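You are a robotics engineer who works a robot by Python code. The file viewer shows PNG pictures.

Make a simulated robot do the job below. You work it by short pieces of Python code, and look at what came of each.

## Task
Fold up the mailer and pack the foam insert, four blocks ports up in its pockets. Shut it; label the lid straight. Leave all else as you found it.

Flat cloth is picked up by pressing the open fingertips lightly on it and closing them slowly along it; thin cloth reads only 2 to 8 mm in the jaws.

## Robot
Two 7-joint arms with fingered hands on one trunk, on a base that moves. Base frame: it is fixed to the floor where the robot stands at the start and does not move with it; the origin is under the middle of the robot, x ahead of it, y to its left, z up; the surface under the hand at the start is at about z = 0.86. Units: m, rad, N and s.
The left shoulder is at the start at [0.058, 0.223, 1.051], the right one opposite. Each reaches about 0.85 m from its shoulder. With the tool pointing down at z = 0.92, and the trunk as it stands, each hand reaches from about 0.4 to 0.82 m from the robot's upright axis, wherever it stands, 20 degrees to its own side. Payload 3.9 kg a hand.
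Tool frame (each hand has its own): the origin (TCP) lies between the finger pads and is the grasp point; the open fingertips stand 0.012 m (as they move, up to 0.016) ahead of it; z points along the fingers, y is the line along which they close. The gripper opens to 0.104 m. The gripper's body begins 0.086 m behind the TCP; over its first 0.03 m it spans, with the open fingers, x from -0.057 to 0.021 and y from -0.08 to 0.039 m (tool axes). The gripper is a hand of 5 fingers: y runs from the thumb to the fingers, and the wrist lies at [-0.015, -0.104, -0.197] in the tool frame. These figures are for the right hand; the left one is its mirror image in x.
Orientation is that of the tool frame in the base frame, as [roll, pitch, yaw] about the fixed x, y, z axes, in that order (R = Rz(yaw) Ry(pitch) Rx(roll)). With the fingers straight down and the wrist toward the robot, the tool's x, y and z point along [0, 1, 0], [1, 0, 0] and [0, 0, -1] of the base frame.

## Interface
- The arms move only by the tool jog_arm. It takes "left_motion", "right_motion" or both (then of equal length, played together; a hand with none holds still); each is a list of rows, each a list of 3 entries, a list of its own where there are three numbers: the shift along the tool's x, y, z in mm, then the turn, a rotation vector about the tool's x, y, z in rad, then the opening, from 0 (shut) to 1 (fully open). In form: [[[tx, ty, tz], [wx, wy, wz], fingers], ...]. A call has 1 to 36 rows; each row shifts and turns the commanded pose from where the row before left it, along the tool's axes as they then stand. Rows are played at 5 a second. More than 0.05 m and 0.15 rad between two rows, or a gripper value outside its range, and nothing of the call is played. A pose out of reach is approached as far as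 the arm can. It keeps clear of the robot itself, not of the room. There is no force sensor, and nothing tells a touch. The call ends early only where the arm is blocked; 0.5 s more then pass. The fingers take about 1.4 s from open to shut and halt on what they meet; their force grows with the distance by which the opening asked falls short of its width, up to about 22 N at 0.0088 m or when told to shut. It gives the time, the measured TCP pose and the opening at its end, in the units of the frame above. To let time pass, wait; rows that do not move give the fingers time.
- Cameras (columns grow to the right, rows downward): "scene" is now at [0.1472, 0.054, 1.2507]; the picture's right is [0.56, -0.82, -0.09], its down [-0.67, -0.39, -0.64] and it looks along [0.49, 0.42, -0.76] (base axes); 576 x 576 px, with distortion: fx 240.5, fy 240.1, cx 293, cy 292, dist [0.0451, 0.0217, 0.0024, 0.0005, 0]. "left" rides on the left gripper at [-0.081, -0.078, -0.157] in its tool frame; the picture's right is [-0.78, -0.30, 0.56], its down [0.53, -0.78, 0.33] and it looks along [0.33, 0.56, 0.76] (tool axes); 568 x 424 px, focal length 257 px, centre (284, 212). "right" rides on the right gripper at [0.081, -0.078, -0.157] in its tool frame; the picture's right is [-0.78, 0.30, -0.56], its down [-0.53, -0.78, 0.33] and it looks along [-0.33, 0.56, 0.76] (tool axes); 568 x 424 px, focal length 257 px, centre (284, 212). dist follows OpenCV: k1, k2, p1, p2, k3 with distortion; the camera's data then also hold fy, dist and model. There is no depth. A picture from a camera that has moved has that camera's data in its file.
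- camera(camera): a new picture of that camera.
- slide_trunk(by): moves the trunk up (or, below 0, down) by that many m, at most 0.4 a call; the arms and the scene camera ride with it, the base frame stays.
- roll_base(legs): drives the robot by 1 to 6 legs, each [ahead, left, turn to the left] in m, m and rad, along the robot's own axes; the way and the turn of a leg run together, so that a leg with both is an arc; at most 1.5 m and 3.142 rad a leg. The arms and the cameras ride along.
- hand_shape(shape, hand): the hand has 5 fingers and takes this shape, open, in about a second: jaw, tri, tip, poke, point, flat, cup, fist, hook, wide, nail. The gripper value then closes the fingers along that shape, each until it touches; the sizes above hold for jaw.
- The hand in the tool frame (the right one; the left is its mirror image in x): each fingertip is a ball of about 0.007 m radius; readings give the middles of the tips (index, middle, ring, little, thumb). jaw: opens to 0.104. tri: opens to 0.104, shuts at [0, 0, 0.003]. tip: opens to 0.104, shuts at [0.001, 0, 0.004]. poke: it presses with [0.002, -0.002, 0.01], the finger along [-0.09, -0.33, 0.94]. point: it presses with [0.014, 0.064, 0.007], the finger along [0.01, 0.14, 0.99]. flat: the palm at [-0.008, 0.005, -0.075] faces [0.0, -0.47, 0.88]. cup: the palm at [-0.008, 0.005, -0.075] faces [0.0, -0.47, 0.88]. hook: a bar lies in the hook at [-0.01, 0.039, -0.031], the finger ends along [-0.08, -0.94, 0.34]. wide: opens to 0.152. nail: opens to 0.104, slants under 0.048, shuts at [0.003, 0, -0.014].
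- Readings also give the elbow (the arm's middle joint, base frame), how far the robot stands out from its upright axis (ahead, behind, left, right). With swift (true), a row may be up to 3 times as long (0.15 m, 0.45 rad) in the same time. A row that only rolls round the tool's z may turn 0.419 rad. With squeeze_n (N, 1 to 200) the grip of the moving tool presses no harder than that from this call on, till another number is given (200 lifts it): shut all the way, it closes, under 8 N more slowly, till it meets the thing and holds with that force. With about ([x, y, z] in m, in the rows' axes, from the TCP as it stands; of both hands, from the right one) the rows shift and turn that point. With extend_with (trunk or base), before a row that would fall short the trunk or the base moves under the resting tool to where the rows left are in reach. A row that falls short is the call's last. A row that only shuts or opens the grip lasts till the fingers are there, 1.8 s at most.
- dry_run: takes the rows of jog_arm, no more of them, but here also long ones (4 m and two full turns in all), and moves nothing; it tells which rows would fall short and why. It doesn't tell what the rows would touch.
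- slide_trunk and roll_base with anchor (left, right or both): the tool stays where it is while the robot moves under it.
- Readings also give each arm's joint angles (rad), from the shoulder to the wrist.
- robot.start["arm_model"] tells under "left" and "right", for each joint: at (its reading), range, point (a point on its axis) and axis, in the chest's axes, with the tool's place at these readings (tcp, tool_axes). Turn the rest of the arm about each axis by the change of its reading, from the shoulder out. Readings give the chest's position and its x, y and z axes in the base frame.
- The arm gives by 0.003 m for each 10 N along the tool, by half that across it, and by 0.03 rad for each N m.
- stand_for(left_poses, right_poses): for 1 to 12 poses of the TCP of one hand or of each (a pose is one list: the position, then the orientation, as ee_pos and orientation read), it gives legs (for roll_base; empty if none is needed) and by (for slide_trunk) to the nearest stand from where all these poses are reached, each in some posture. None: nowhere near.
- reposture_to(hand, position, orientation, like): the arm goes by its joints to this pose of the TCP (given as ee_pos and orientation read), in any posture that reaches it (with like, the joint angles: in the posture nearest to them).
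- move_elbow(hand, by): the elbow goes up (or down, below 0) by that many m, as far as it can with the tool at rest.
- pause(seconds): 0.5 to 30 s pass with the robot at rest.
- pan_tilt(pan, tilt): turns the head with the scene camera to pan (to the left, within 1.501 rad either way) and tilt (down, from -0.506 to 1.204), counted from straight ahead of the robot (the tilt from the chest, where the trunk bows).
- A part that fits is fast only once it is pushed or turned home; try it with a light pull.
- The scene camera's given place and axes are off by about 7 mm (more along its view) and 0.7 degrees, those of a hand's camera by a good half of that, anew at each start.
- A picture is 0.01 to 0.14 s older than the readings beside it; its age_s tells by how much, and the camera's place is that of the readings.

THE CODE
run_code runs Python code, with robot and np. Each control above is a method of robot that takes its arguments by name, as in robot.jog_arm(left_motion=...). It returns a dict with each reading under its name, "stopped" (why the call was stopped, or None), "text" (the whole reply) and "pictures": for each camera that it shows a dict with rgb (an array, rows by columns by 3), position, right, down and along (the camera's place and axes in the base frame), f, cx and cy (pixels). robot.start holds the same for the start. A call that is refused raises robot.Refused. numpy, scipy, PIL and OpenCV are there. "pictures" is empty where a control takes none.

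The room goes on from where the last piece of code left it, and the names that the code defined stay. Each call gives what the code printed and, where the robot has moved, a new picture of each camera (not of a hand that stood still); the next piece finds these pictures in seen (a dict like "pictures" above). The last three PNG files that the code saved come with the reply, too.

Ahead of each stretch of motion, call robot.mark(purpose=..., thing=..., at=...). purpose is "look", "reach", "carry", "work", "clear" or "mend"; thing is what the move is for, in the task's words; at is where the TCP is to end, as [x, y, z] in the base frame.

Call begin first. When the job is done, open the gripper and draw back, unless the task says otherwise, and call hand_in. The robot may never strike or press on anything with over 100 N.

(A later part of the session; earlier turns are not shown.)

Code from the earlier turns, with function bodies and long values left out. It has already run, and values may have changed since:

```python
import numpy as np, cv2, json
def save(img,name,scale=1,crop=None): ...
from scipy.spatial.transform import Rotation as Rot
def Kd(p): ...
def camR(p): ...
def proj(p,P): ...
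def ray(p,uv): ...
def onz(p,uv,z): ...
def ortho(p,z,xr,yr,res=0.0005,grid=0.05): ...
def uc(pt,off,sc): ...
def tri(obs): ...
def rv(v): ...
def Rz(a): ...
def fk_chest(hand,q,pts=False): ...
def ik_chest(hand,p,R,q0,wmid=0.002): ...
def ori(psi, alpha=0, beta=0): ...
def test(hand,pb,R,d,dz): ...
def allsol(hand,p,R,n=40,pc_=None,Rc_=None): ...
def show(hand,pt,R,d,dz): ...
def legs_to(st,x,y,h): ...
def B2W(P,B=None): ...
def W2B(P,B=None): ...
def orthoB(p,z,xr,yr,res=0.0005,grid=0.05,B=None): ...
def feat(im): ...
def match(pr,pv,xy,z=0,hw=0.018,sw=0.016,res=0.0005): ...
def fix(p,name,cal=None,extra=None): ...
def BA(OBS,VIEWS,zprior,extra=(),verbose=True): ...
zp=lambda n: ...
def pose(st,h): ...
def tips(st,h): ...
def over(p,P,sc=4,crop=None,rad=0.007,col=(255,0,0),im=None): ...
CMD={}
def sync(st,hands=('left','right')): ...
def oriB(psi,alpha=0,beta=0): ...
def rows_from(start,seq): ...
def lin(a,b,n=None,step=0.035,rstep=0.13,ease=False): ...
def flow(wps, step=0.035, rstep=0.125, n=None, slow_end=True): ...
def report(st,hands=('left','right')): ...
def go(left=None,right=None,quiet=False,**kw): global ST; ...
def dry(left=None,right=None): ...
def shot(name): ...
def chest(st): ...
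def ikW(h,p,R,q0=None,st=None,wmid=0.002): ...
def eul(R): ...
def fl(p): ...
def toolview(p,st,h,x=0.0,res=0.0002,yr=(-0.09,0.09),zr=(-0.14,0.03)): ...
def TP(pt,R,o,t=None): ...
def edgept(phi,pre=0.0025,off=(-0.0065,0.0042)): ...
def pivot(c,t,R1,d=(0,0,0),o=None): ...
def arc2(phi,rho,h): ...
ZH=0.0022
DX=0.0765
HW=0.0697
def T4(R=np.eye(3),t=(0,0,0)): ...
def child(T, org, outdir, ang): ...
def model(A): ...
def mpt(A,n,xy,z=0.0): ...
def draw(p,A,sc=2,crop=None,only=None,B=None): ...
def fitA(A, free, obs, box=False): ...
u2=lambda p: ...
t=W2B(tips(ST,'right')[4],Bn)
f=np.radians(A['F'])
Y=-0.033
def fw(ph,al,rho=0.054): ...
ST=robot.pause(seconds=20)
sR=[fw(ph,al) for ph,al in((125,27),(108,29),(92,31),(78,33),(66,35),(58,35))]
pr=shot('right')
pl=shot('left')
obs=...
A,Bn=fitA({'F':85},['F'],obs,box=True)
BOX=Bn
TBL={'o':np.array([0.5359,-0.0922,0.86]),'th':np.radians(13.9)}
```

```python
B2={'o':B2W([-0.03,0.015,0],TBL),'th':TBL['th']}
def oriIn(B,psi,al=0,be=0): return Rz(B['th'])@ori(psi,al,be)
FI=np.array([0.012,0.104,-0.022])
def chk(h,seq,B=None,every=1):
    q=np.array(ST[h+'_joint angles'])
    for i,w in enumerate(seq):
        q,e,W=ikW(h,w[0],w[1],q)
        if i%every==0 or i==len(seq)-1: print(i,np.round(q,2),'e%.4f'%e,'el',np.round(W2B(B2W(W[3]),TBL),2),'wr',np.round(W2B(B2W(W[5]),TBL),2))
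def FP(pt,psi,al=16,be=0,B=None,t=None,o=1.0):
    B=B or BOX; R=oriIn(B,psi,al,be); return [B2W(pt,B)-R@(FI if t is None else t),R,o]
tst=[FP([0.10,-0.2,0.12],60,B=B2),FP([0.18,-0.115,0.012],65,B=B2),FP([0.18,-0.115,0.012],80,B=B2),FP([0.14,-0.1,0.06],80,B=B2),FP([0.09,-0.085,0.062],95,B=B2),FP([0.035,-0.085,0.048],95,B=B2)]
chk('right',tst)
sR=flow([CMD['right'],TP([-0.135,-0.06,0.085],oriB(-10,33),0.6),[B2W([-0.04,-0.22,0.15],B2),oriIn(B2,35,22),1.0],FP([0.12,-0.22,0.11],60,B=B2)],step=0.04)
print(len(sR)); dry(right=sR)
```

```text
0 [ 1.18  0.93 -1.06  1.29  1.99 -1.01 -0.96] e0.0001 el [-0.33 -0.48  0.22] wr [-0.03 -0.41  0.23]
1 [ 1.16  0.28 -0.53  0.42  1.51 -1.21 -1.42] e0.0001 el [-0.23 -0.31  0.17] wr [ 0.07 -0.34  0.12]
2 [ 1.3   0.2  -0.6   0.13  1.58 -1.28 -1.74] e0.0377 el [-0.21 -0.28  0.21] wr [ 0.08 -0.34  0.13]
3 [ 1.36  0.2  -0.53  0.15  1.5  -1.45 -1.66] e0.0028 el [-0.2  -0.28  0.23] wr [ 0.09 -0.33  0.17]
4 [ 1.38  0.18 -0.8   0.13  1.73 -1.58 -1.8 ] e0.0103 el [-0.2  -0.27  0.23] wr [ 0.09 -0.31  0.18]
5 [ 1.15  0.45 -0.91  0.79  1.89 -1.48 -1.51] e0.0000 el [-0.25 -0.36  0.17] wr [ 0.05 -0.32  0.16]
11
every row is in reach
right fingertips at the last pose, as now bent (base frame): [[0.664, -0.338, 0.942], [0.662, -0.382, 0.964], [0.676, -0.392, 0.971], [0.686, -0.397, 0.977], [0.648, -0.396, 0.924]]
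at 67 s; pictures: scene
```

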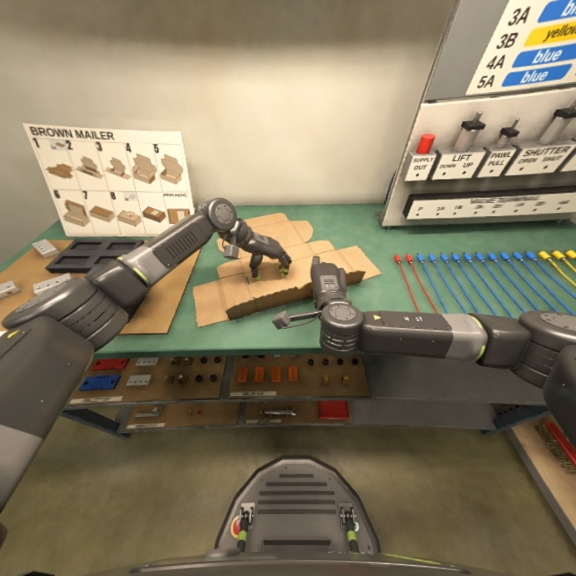

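```python
B2={'o':B2W([-0.055,0.012,0],TBL),'th':TBL['th']-np.radians(5)}
sR=flow([CMD['right'],TP([-0.14,-0.06,0.085],oriB(-12,33),0.6),[B2W([-0.02,-0.21,0.16],B2),oriIn(B2,35,22),1.0],FP([0.16,-0.20,0.11],65,B=B2)],step=0.04)
robot.mark(purpose='reach',thing='mailer back wall and lid',at=fl(sR[-1][0]))
go(right=sR)
ST=robot.hand_shape(shape='flat',hand='right'); print(ST['right_fingertips'],ST['right_opening'])
pl=shot('left'); pr=shot('right')
save(toolview(pr,ST,'right',res=0.0002,yr=(-0.07,0.13),zr=(-0.14,0.03)),'a.png')
```

```text
right tcpB [-0.0915 -0.2836  0.0589] err mm [ 1.1 -0.1 -1.3] rot [0.003 0.001 0.001] open 0.0953 idx [-0.0505 -0.249   0.0707] thb [-0.1348 -0.3201  0.0401] q [ 1.35  0.91 -1.35  1.14  2.23 -0.96 -1.14]
[[0.0106, 0.092, -0.0199], [-0.0111, 0.0985, -0.0128], [-0.0325, 0.0933, -0.0192], [-0.0536, 0.0693, -0.0283], [0.0478, 0.0511, -0.0441]] 0.0963
at 72 s; pictures: scene, right, a.png
```

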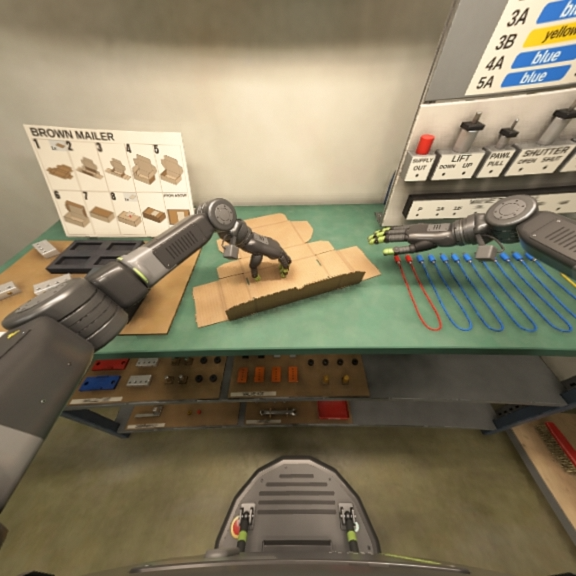

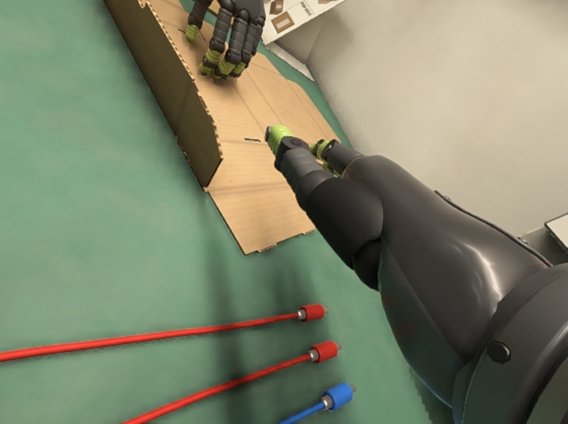

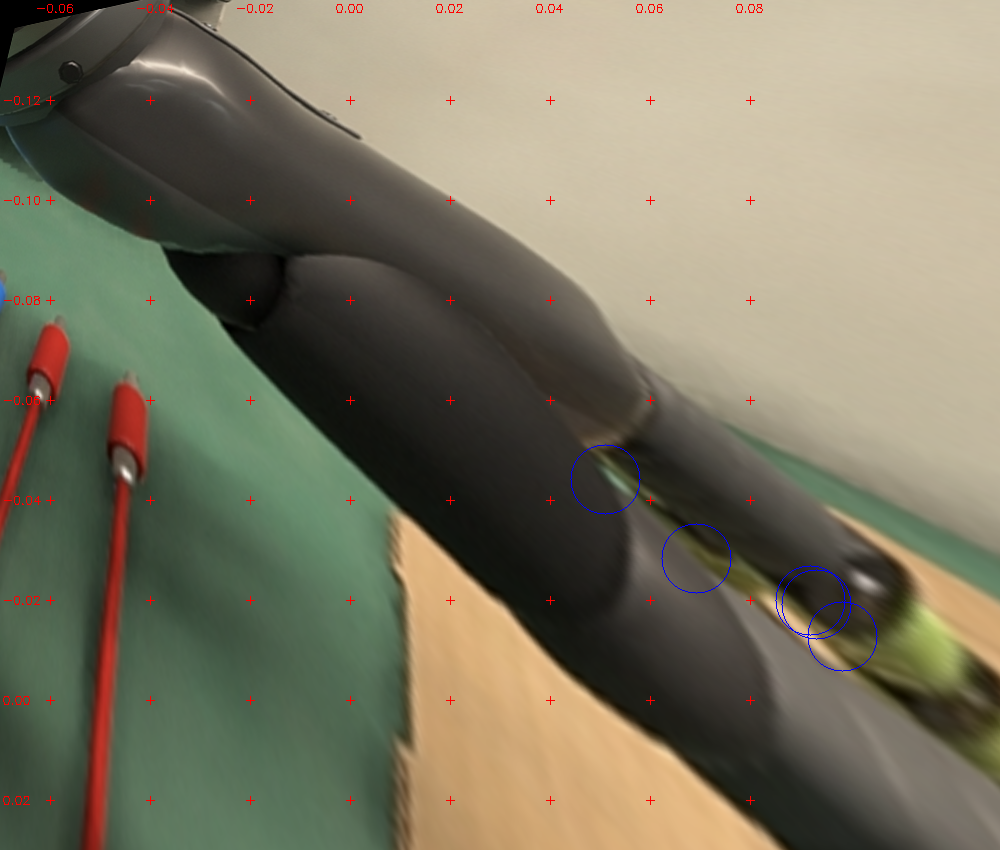

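```python
Rp=oriB(0,10); pp=np.array([-0.0838,-0.035,0.043])
up=np.array([-np.sin(np.radians(10)),0,np.cos(np.radians(10))])
sL=flow([CMD['left'],[B2W([0.022,0.045,0.05]),oriB(-88,0),0.5],[B2W([-0.02,0.02,0.102]),oriB(-55,4),0.42],[B2W(pp+up*0.06),oriB(-8,9),0.4],[B2W(pp+up*0.03),Rp,0.4],[B2W(pp),Rp,0.4]],step=0.03,rstep=0.135)
for w in sL: 
    t=W2B(w[0]+w[1]@[0,-0.03,0.012]); 
    if abs(t[0]+0.088)<0.018 and t[2]<0.08: print('thumb near wall',t)
print(len(sL)); dry(left=sL)
robot.mark(purpose='reach',thing='mailer front wall',at=fl(sL[-1][0]))
go(left=sL+[[sL[-1][0],Rp,0.0]]); print(ST['left_fingertips'],ST['right_fingertips'])
```

```text
16
every row is in reach
left fingertips at the last pose, as now bent (base frame): [[0.559, -0.133, 0.905], [0.55, -0.118, 0.906], [0.54, -0.104, 0.909], [0.532, -0.092, 0.922], [0.495, -0.167, 0.894]]
left tcpB [-0.0836 -0.0356  0.0428] err mm [ 0.2 -0.6 -0.2] rot [ 0.001 -0.002 -0.001] open 0.0002 idx [-0.0784 -0.0445  0.0397] thb [-0.0903 -0.0368  0.0397] q [ 1.28  0.05 -1.43  1.58  0.4  -1.83  1.66]
[[-0.0089, 0.0046, 0.004], [0.0105, 0.0048, 0.0031], [0.0272, 0.0039, 0.0], [0.0418, 0.0015, -0.0119], [-0.0012, -0.0071, 0.0019]] [[0.0114, 0.0961, -0.0249], [-0.0109, 0.1057, -0.0189], [-0.0316, 0.0987, -0.0245], [-0.0548, 0.0765, -0.0366], [0.0395, 0.0568, -0.0471]]
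at 79 s; pictures: scene, left
```

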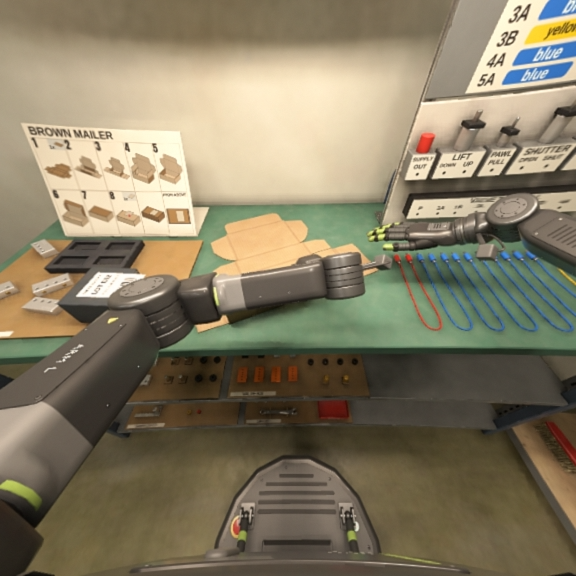

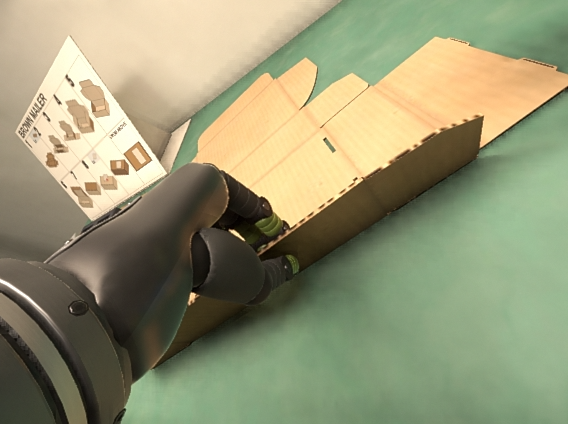

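```python
FI=np.array([0.0114,0.0961,-0.0249]); FM=np.array([-0.0109,0.1057,-0.0189]); FT=np.array([0.0395,0.0568,-0.0471])
pl=shot('left'); save(draw(pl,{'F':80}),'a.png')
def TB(B): return T4(Rz(B['th']),B['o'])
def held(c,B0,B1,tilt=0,piv=0.14,lift=0):
    H=T4(c[1],c[0]); Tt=T4(t=(0,piv,lift))@T4(rv([-np.radians(tilt),0,0]))@T4(t=(0,-piv,0))
    M=TB(B1)@Tt@np.linalg.inv(TB(B0))@H; return [M[:3,3],M[:3,:3],c[2]]
def mixB(B0,B1,t): return {'o':B0['o']+(B1['o']-B0['o'])*t,'th':B0['th']+(B1['th']-B0['th'])*t}
G0=list(CMD['left']); BG=dict(BOX)
ts=[0.02,0.09,0.2,0.34,0.5,0.66,0.8,0.91,0.975,1.0]
sL=[held(G0,BG,mixB(BG,B2,t),tilt=min(7.5,2+1.5*i)) for i,t in enumerate(ts)]
Rout=FP([0.19,-0.205,0.026],60,20,B=B2,t=FM)
sR=[CMD['right']]*5+lin(CMD['right'],Rout,n=6,ease=True)
dry(left=sL+[sL[-1]],right=sR)
for t in (FI,FM,FT,[0.081,-0.078,-0.157]): print(W2B(Rout[0]+Rout[1]@t,B2))
```

```text
every row is in reach
left fingertips at the last pose, as now bent (base frame): [[0.408, -0.141, 0.924], [0.405, -0.123, 0.922], [0.401, -0.107, 0.923], [0.394, -0.091, 0.932], [0.395, -0.137, 0.922]]
right fingertips at the last pose, as now bent (base frame): [[0.674, -0.269, 0.888], [0.7, -0.267, 0.886], [0.716, -0.283, 0.887], [0.728, -0.315, 0.892], [0.632, -0.301, 0.895]]
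[ 0.1652 -0.2034  0.0284]
[ 0.19  -0.205  0.026]
[ 0.1186 -0.2279  0.0358]
[ 0.0005 -0.3494  0.0929]
at 79 s; pictures: scene, a.png
```

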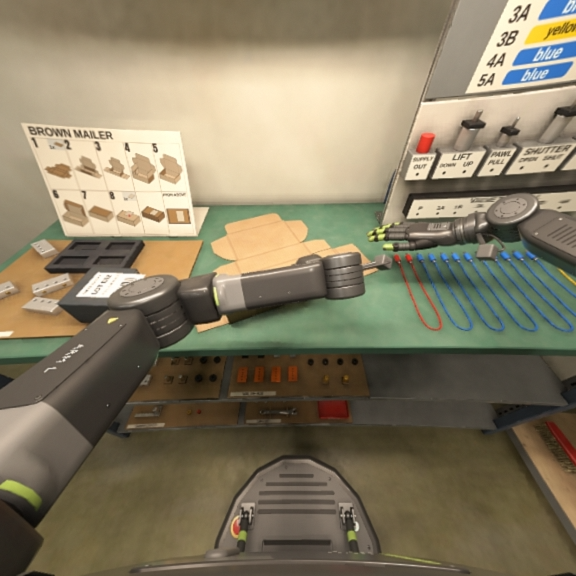

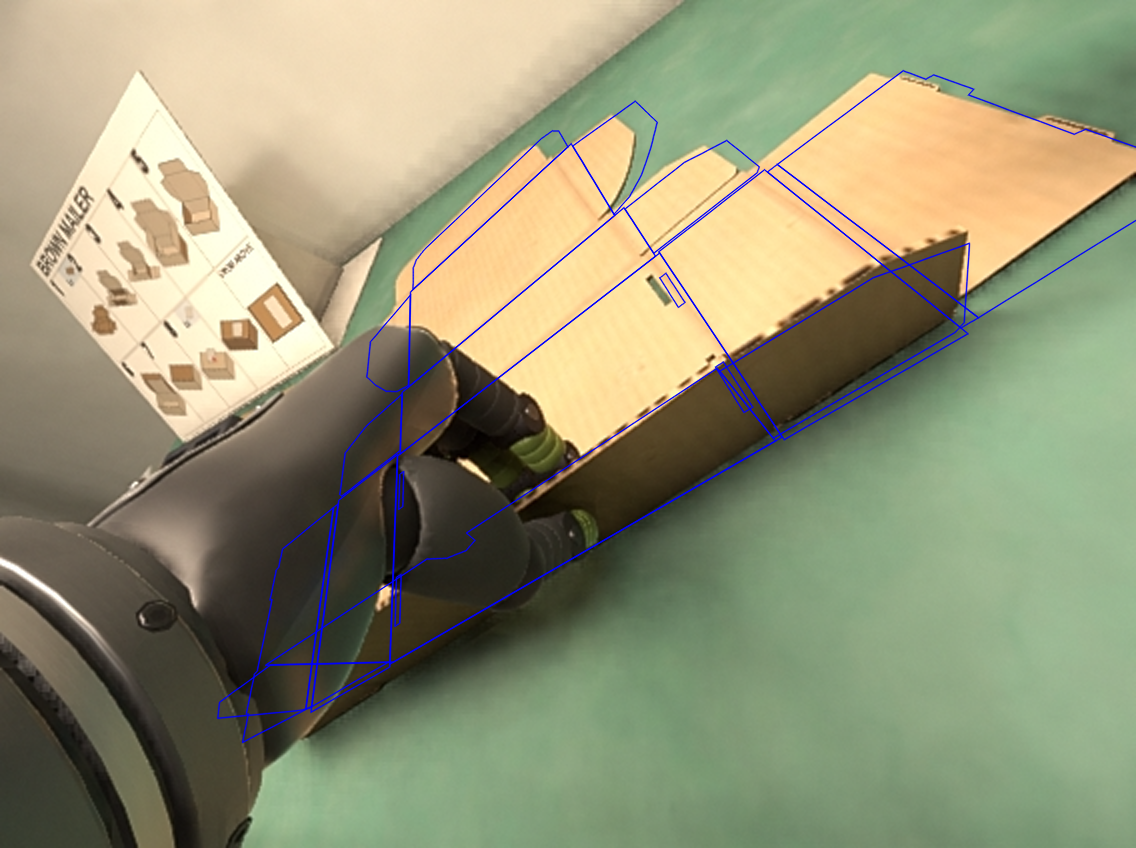

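```python
obs=[(pl,'base',(0.0565,-0.1125),u2((651,277))),(pl,'base',(0.0255,-0.1125),u2((668,303))),(pl,'R2',(0.068,0.072),u2((869,74))),(pl,'DR',(0.061,0.124),u2((615,116))),(pl,'F',(HW,0.115),u2((716,357)))]
A,Bn=fitA({'F':80},['F'],obs,box=True); BG=dict(Bn)
sL=[held(G0,BG,mixB(BG,B2,t),tilt=min(7.5,2+1.5*i)) for i,t in enumerate(ts)]
robot.mark(purpose='carry',thing='mailer blank',at=fl(sL[-1][0]))
BOX=dict(B2)
go(left=sL,right=sR)
pl=shot('left'); pr=shot('right')
def drawT(p,A,tilt,piv=0.14,sc=2,B=None):
    B=B or BOX; Tt=TB(B)@T4(t=(0,piv,0))@T4(rv([-np.radians(tilt),0,0]))@T4(t=(0,-piv,0))@np.linalg.inv(TB(B)); Ti=np.linalg.inv(Tt)
    q=dict(p); q['position']=Ti[:3,:3]@p['position']+Ti[:3,3]
    for k in('right','down','along'): q[k]=Ti[:3,:3]@p[k]
    return draw(q,A,sc,B=B)
save(drawT(pl,A,7.5),'a.png'); save(drawT(pr,A,7.5),'b.png')
```

```text
fit {'F': np.float64(77.8), 'dx': np.float64(0.4), 'dy': np.float64(3.4), 'dth': np.float64(3.2)} res [-0.9 -0.1  0.5  0.3  0.3  0.4 -0.7 -1.   0.1 -0.1]
left tcpB [-0.0868 -0.0264  0.0658] err mm [-0.6  0.1  0.5] rot [0.003 0.004 0.002] open 0.0002 idx [-0.0803 -0.0304  0.0647] thb [-0.0938 -0.0256  0.0618] q [ 1.23  0.45 -1.43  2.28  0.44 -1.66  1.56]
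right tcpB [ 0.1357 -0.2816 -0.0283] err mm [ 1.6 -1.7 -0.4] rot [-0.     0.002 -0.   ] open 0.0963 idx [ 0.1669 -0.2051  0.0279] thb [ 0.1203 -0.2296  0.0354] q [ 1.14  0.87 -1.3   1.1   2.32 -0.77 -1.29]
at 82 s; pictures: scene, right, left, a.png, b.png
```

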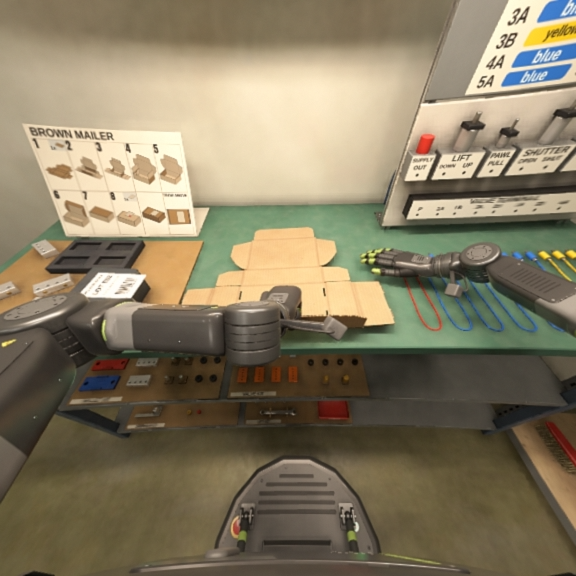

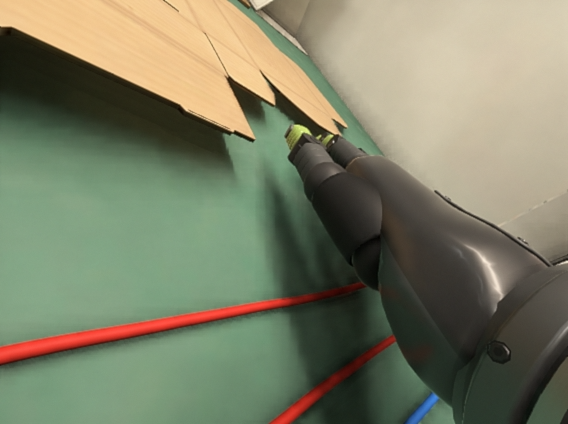

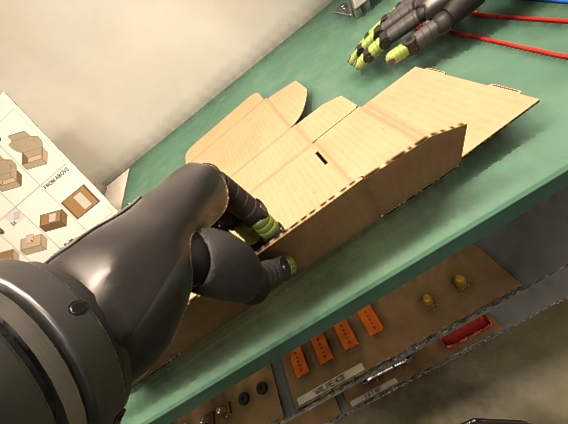

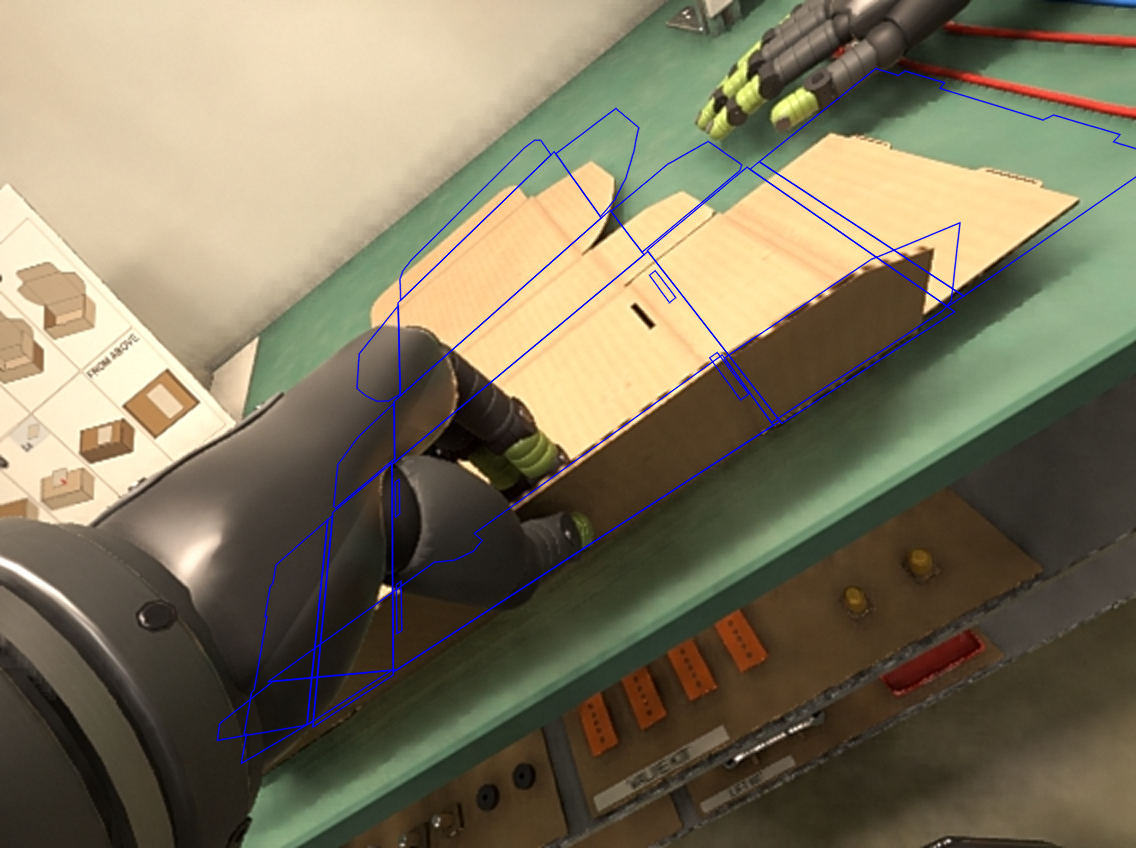

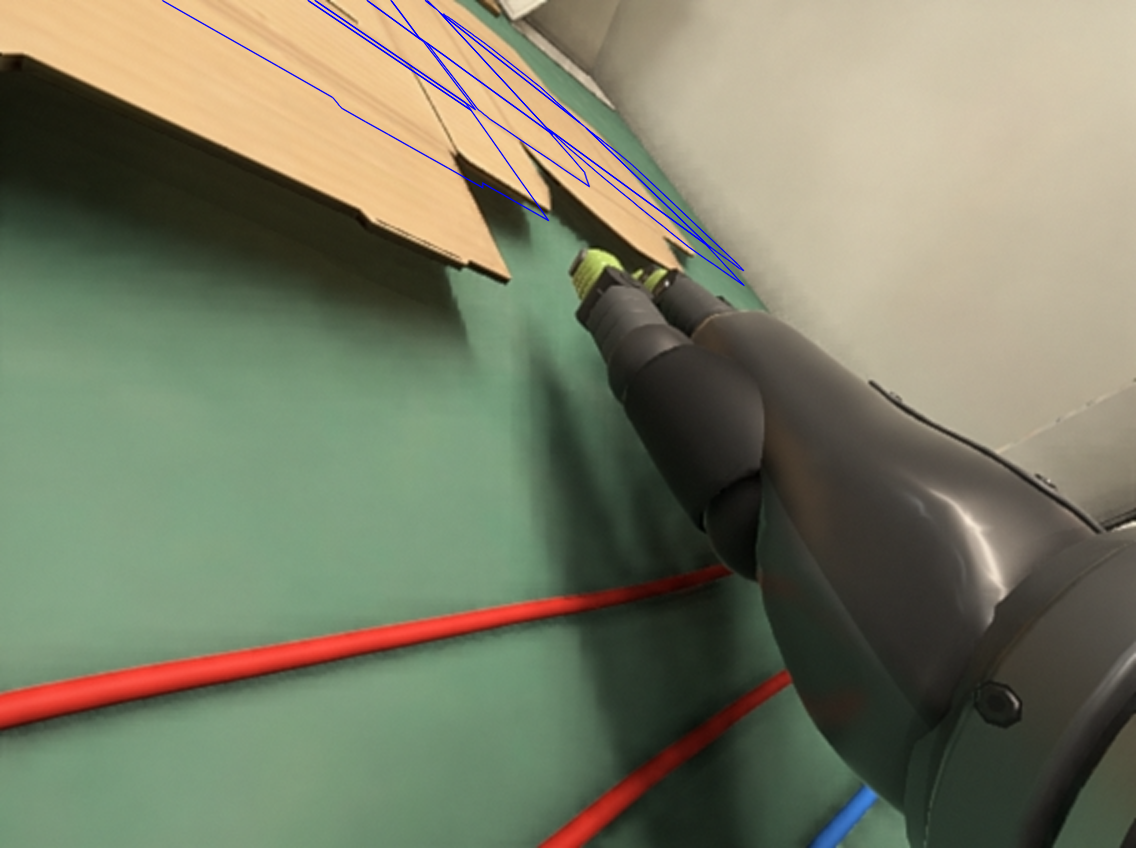

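```python
def T2(a,b): 
    X,e=tri([(pl,u2(a)),(pr,u2(b))]); return W2B(X),e
print('flap back corner',T2((829,133),(510,278)))
print('ear bottom corner',T2((713,211),(456,153)))
print('ear top corner',T2((683,191),(549,207)))
print('dust far corner',T2((590,162),(681,268)))
print('dust near corner',T2((613,177),(600,235)))
ps_=shot('scene'); save(draw(ps_,{'F':78},5,(170,210,420,360)),'a.png')
```

```text
flap back corner (array([ 0.0876, -0.2387,  0.0268]), [array([-0.1, -0.1]), array([-0.2,  0.1])])
ear bottom corner (array([ 0.0902, -0.1633,  0.0233]), [array([0.4, 0.7]), array([ 1.2, -0.6])])
ear top corner (array([ 0.1362, -0.161 ,  0.0214]), [array([-0.2, -0.4]), array([-0.7,  0.3])])
dust far corner (array([ 0.266 , -0.1259,  0.0193]), [array([0.1, 0.2]), array([ 0.2, -0.1])])
dust near corner (array([ 0.1979, -0.1303,  0.0195]), [array([2.6, 5.1]), array([ 6.9, -3.8])])
at 82 s; pictures: a.png
```

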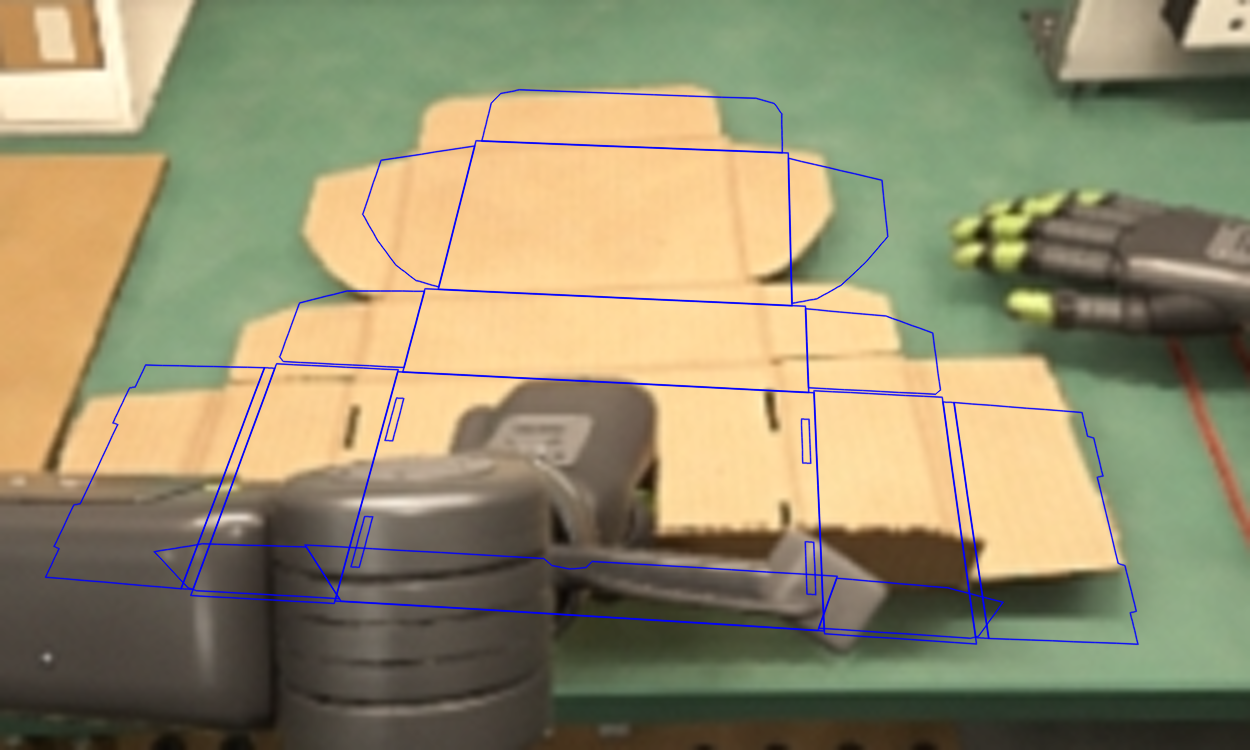

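```python
BOX={'o':B2W([-0.005,-0.001,0],B2),'th':B2['th']+np.radians(4)}
c=CMD['left']; Rx=Rz(BOX['th'])@rv([-np.radians(6),0,0])@Rz(-BOX['th'])
Lup=[c[0]+Rz(BOX['th'])@np.array([0,-0.018,0.022]),Rx@c[1],0.0]
sL=lin(c,Lup,n=3)
sR=[CMD['right']]+flow([CMD['right'],FP([0.178,-0.182,0.015],58,20,t=FI),FP([0.19,-0.16,0.0135],58,20,t=FI),FP([0.208,-0.126,0.0135],58,20,t=FI)],step=0.014)
for t in (FI,FM,FT,[0.081,-0.078,-0.157],[-0.015,-0.104,-0.197]): print(W2B(sR[-1][0]+sR[-1][1]@t))
dry(left=sL+[sL[-1]]*(len(sR)-3),right=sR)
robot.mark(purpose='reach',thing='mailer lid and back wall',at=fl(sR[-1][0]))
go(left=sL,right=sR)
pl=shot('left'); pr=shot('right'); save(pl['rgb'],'a.png',5,(230,10,470,190))
```

```text
[ 0.208  -0.126   0.0135]
[ 0.2328 -0.1284  0.0111]
[ 0.1606 -0.1489  0.0209]
[ 0.0383 -0.2662  0.0781]
[ 0.0996 -0.3494  0.1068]
every row is in reach
left fingertips at the last pose, as now bent (base frame): [[0.409, -0.155, 0.947], [0.406, -0.14, 0.943], [0.403, -0.124, 0.942], [0.398, -0.107, 0.949], [0.396, -0.151, 0.944]]
right fingertips at the last pose, as now bent (base frame): [[0.705, -0.172, 0.873], [0.731, -0.169, 0.871], [0.748, -0.184, 0.873], [0.761, -0.216, 0.877], [0.664, -0.206, 0.88]]
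left tcpB [-0.0837 -0.0367  0.0879] err mm [-0.9  1.1  0.6] rot [0.001 0.001 0.005] open 0.0002 idx [-0.0774 -0.0453  0.0874] thb [-0.0895 -0.0378  0.0852] q [ 1.24  0.44 -1.38  2.29  0.46 -1.63  1.62]
right tcpB [ 0.1754 -0.201  -0.0434] err mm [ 1.1  0.4 -0.6] rot [0.005 0.003 0.005] open 0.0963 idx [ 0.2089 -0.1257  0.0131] thb [ 0.1616 -0.1488  0.0206] q [ 1.2   0.56 -1.33  0.8   2.3  -0.78 -1.32]
at 85 s; pictures: scene, right, left, a.png
```

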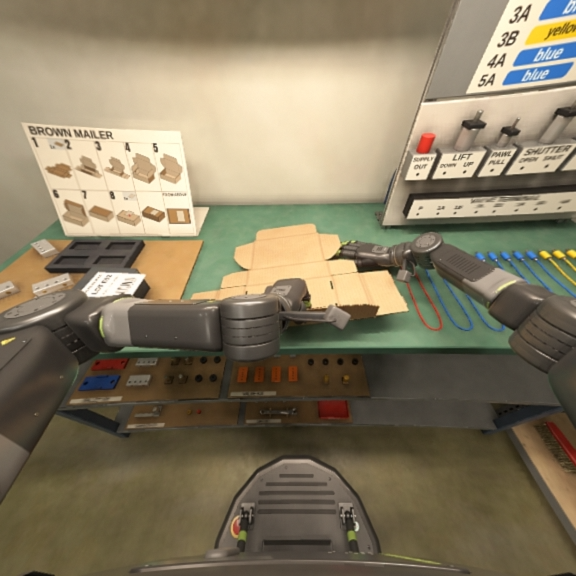

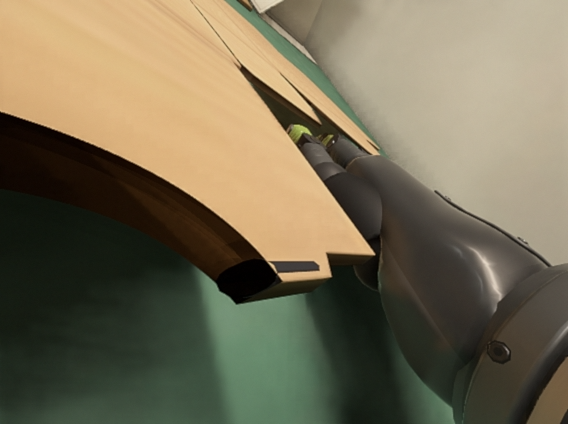

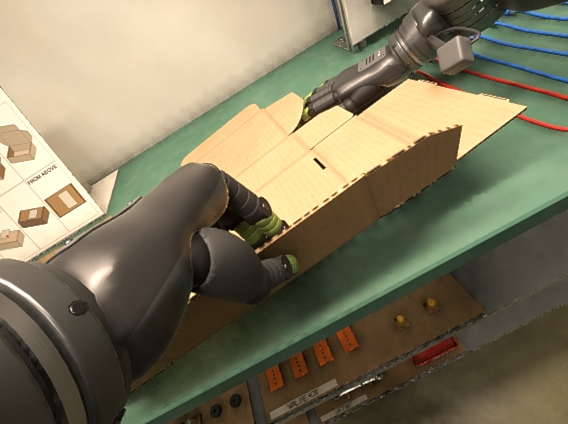

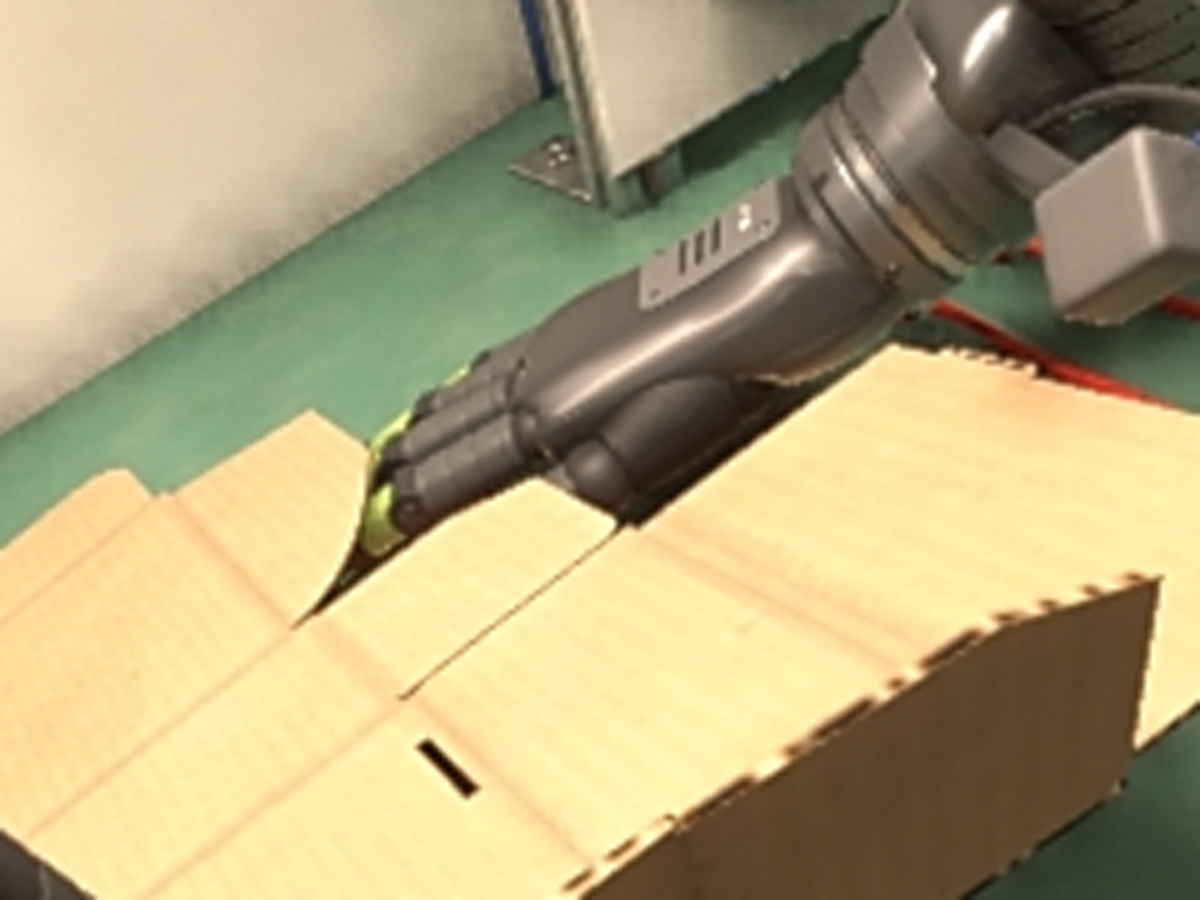

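```python
u5=lambda p:uc(p,(230,10),5)
for n,a,b in[('flap corner',(893,346),(375,255)),('ear top corner',(540,478),(320,123)),('ear bottom',(615,522),(241,66)),('dust far',(311,410),(381,153))]:
    X,e=tri([(pl,u5(a)),(pr,np.array(b,float))]); print(n,W2B(X),e)
p_,R_=pose(ST,'right')
for t in ([0.0395,0.0568,-0.0471],[0.03,0.01,-0.07],[0.02,-0.02,-0.09],[0,-0.05,-0.12]): print(W2B(p_+R_@t))
```

```text
flap corner [ 0.0832 -0.2588  0.0581] [array([-0. , -0.4]), array([-2.7,  0.5])]
ear top corner [ 0.134  -0.182   0.0463] [array([-0., -0.]), array([-0.1,  0. ])]
ear bottom [ 0.0881 -0.1826  0.05  ] [array([0.4, 0.8]), array([ 3.1, -1.5])]
dust far [ 0.2509 -0.1484  0.0432] [array([0.3, 2. ]), array([ 4. , -1.2])]
[ 0.1616 -0.1488  0.0206]
[ 0.1424 -0.1979  0.0259]
[ 0.1326 -0.233   0.0343]
[ 0.1294 -0.2763  0.052 ]
at 85 s; pictures: none, as the robot has not moved
```

```python
BOX={'o':B2W([-0.003,-0.003,0]),'th':BOX['th']+np.radians(3)}
c=CMD['left']; pb=W2B(c[0]); Rflat=held(G0,BG,B2,0)[1]
print(pb, Rot.from_matrix(oriB(0,10).T@Rflat).as_rotvec())
Ld=[B2W([pb[0],pb[1]-0.002,0.0425]),Rflat,0.0]
sL=lin(c,Ld,n=4,ease=True)
Lo=[B2W([-0.070,-0.03,0.026]),oriB(0,2),1.0]
s2=lin([Ld[0],Ld[1],1.0],Lo,n=6); 
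for i,w in enumerate(s2): w[2]=1.0
sL+=[[Ld[0],Ld[1],1.0]]*0+[[Ld[0]+[0,0,-0.0005],Ld[1],1.0]]+s2+[[B2W([-0.070,-0.03,z]),oriB(0,2),1.0] for z in(0.018,0.011,0.005)]
sR=lin(CMD['right'],FP([0.212,-0.133,0.0135],62,20,t=FI),n=2)
robot.mark(purpose='carry',thing='mailer base panel (set down and hold)',at=fl(sL[-1][0]))
go(left=sL,right=sR); print(ST['left_fingertips'])
pl=shot('left'); pr=shot('right'); A={'F':78,'B':8}
save(draw(pl,A),'a.png'); save(draw(pr,A),'b.png'); save(draw(shot('scene'),A,5,(170,210,420,360)),'c.png')
```

```text
[-0.0815 -0.0306  0.0873] [ 0.     -0.0309  0.1754]
left tcpB [-0.0692 -0.0307  0.0107] err mm [ 0.8 -0.7  5.7] rot [-0.003 -0.025  0.002] open 0.0953 idx [-0.0113 -0.0361  0.011 ] thb [-0.1291 -0.0307  0.0064] q [ 1.19  0.27 -1.49  2.02  0.47 -1.8   1.62]
right tcpB [ 0.1842 -0.2109 -0.0452] err mm [ 0.5 -0.3 -2.4] rot [-0.003  0.005 -0.001] open 0.0963 idx [ 0.2137 -0.1333  0.0096] thb [ 0.1672 -0.1592  0.0184] q [ 1.28  0.3  -1.29  0.24  2.38 -1.12 -1.61]
[[-0.0055, 0.0578, 0.0032], [0.0107, 0.0597, 0.0028], [0.0272, 0.059, 0.0003], [0.0435, 0.0564, -0.019], [0.0001, -0.06, 0.0007]]
at 94 s; pictures: scene, right, left, a.png, b.png, c.png
```

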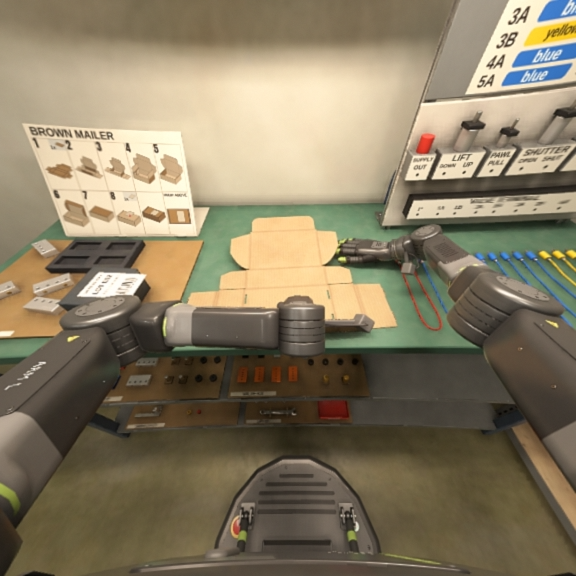

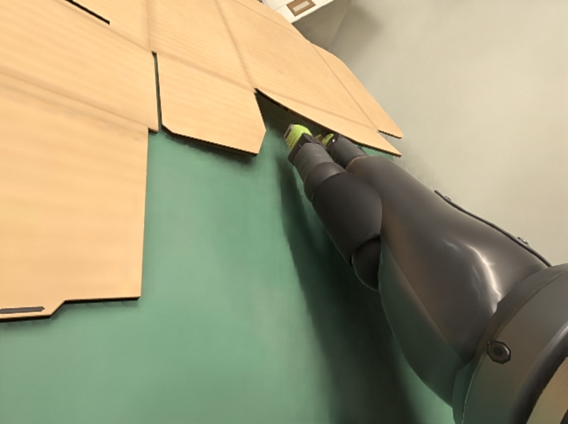

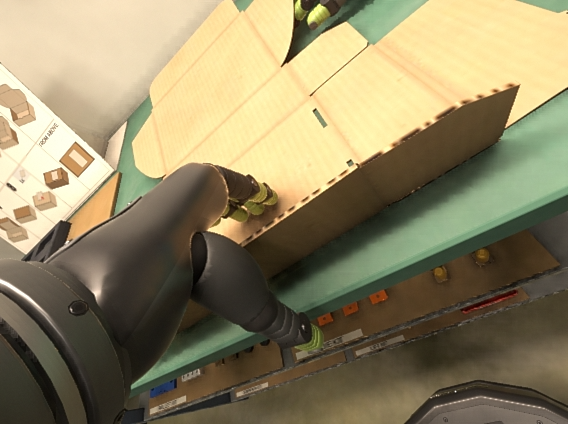

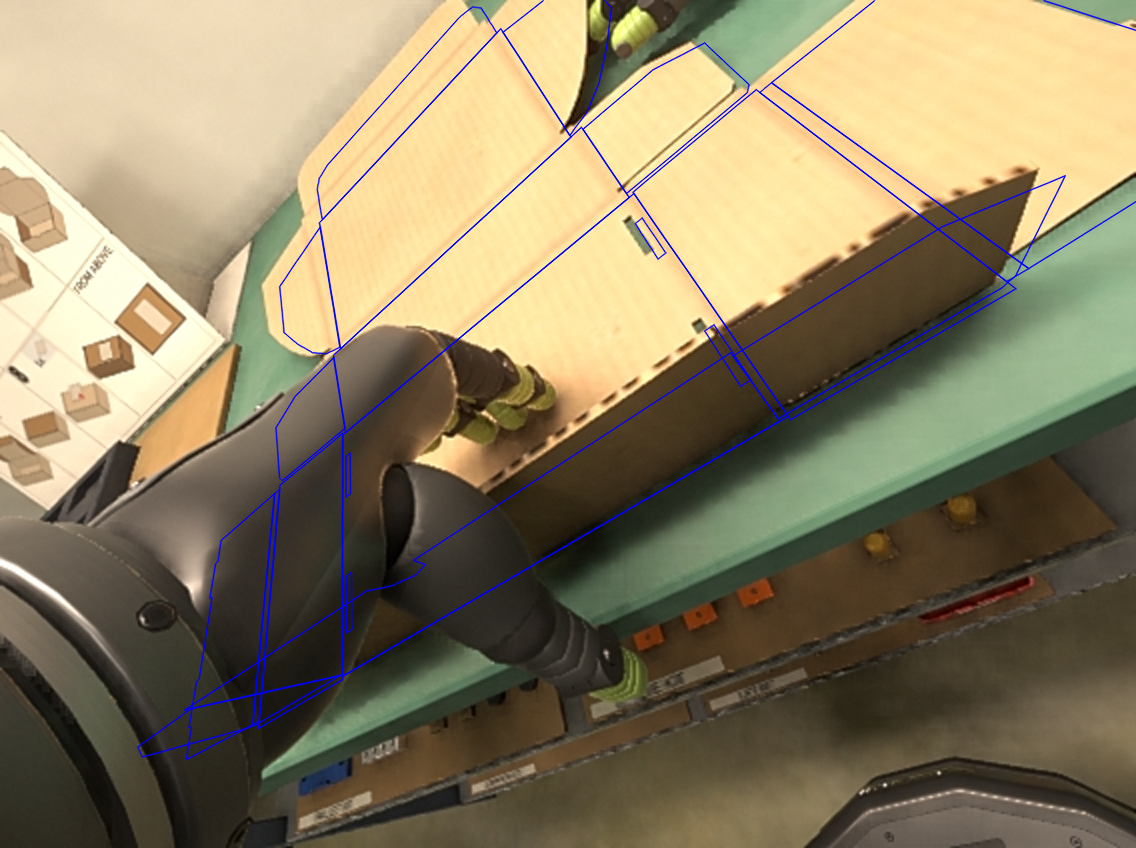

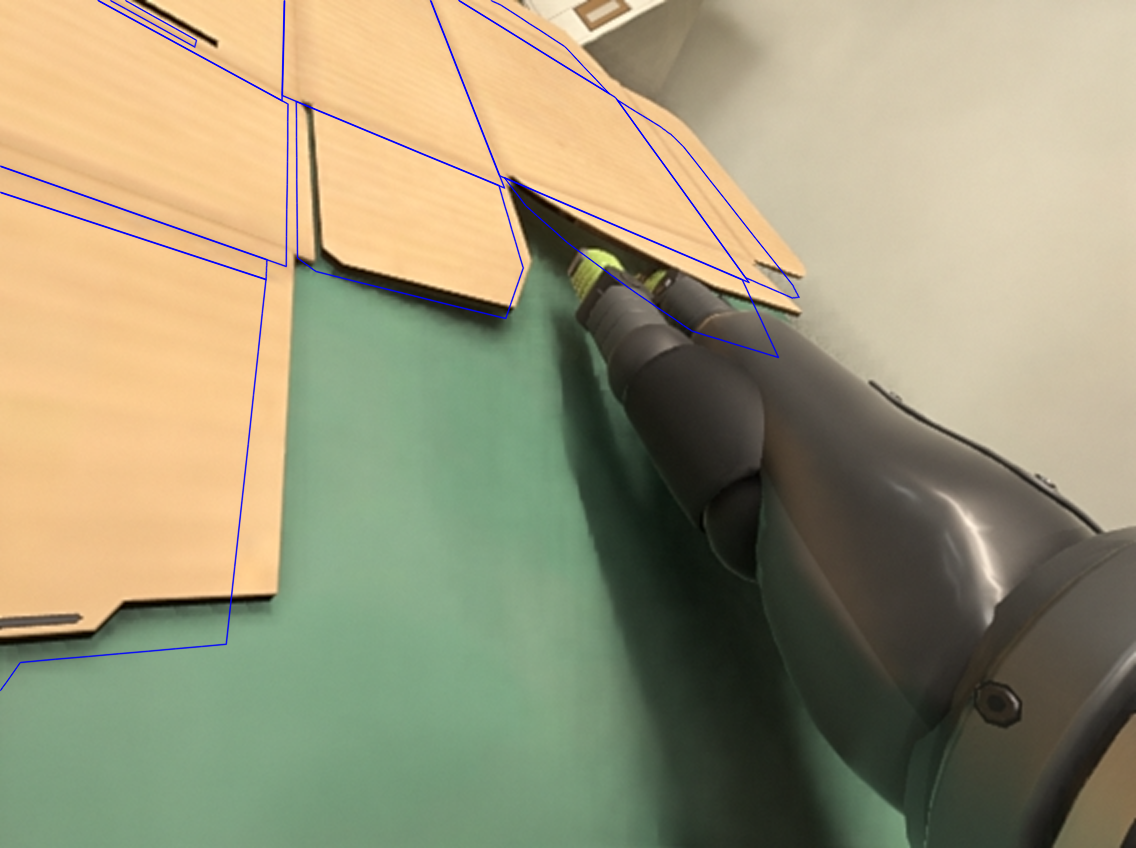

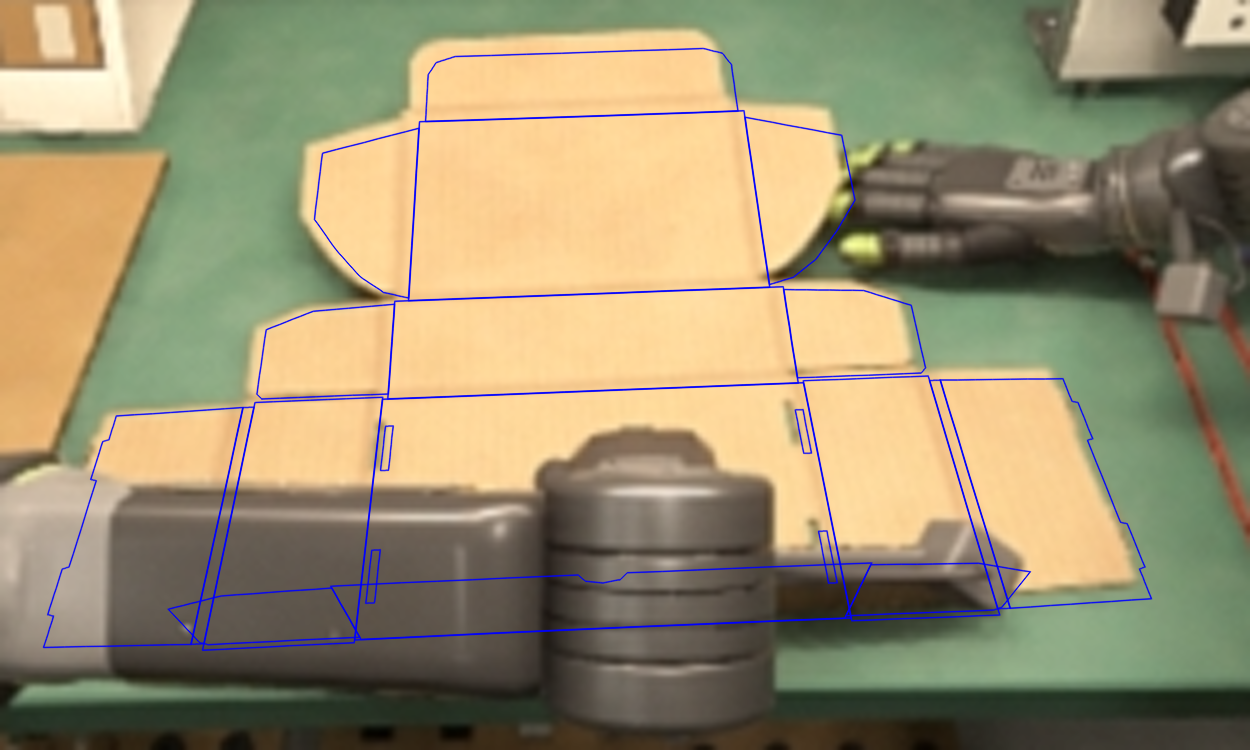

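```python
obs=[(pl,'base',(0.0565,-0.1125),u2((627,218))),(pl,'base',(0.0255,-0.1125),u2((650,251))),(pl,'base',(-0.0255,-0.1125),u2((696,321))),(pr,'base',(0.0565,-0.1125),u2((216,43))),(pr,'R2',(0.068,0.072),u2((277,595))),(pr,'R',(0.0705,0.078),u2((314,259))),(pl,'F',(HW,0.115),u2((702,341)))]
A,Bn=fitA({'F':80},['F'],obs,box=True); BOX=Bn; report(ST)
def bw(ph,rho,Y,psi,al=20,be=0):
    a,b=arc2(ph,rho,0.008); return FP([DX-a,Y,ZH+b],psi,al,be,t=FI)
planB=[(12,0.129,-0.136,60,20,0),(19,0.126,-0.127,60,20,0),(28,0.122,-0.117,62,20,0),(39,0.117,-0.109,66,20,0),(51,0.111,-0.103,70,20,0),(63,0.105,-0.099,75,19,0),(75,0.098,-0.096,80,18,-2),(87,0.092,-0.094,84,17,-5),(99,0.089,-0.094,86,16,-9),(110,0.088,-0.094,87,15,-13),(120,0.088,-0.094,88,14,-17),(128,0.088,-0.094,88,13,-20),(133,0.088,-0.094,88,12,-21)]
sR=[bw(*p) for p in planB]
dry(right=sR); chk('right',sR,every=3)
```

```text
fit {'F': np.float64(80.0), 'dx': np.float64(3.4), 'dy': np.float64(4.6), 'dth': np.float64(0.5)} res [-0.2  2.3 -0.5  3.  -0.7  3.   0.5  1.6  1.1  1.6 -1.2  0.2 -0.1  0.1]
left tcpB [-0.0729 -0.0347  0.0107] err mm [ 0.8 -0.7  5.7] rot [-0.003 -0.025  0.002] open 0.0953 idx [-0.0151 -0.0406  0.011 ] thb [-0.1328 -0.0342  0.0064] q [ 1.19  0.27 -1.49  2.02  0.47 -1.8   1.62]
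right tcpB [ 0.1789 -0.2171 -0.0452] err mm [ 0.5 -0.3 -2.4] rot [-0.003  0.005 -0.001] open 0.0963 idx [ 0.2091 -0.1398  0.0096] thb [ 0.1624 -0.1653  0.0184] q [ 1.28  0.3  -1.29  0.24  2.38 -1.12 -1.61]
every row is in reach
right fingertips at the last pose, as now bent (base frame): [[0.522, -0.177, 0.931], [0.541, -0.162, 0.936], [0.562, -0.166, 0.946], [0.586, -0.185, 0.962], [0.503, -0.228, 0.934]]
0 [ 1.09  0.31 -0.48  0.53  1.54 -1.17 -1.38] e0.0000 el [-0.24 -0.32  0.15] wr [ 0.06 -0.35  0.11]
3 [ 1.08  0.41 -0.63  0.81  1.65 -1.22 -1.22] e0.0000 el [-0.25 -0.35  0.15] wr [ 0.05 -0.33  0.16]
6 [ 1.13  0.49 -0.79  0.93  1.8  -1.35 -1.29] e0.0000 el [-0.25 -0.37  0.17] wr [ 0.04 -0.32  0.2 ]
9 [ 1.03  0.64 -0.8   1.27  1.79 -1.26 -1.34] e0.0000 el [-0.29 -0.41  0.16] wr [-0.   -0.32  0.21]
12 [ 0.92  0.74 -0.77  1.52  1.7  -1.14 -1.32] e0.0000 el [-0.32 -0.44  0.14] wr [-0.05 -0.31  0.2 ]
at 97 s; pictures: scene
```

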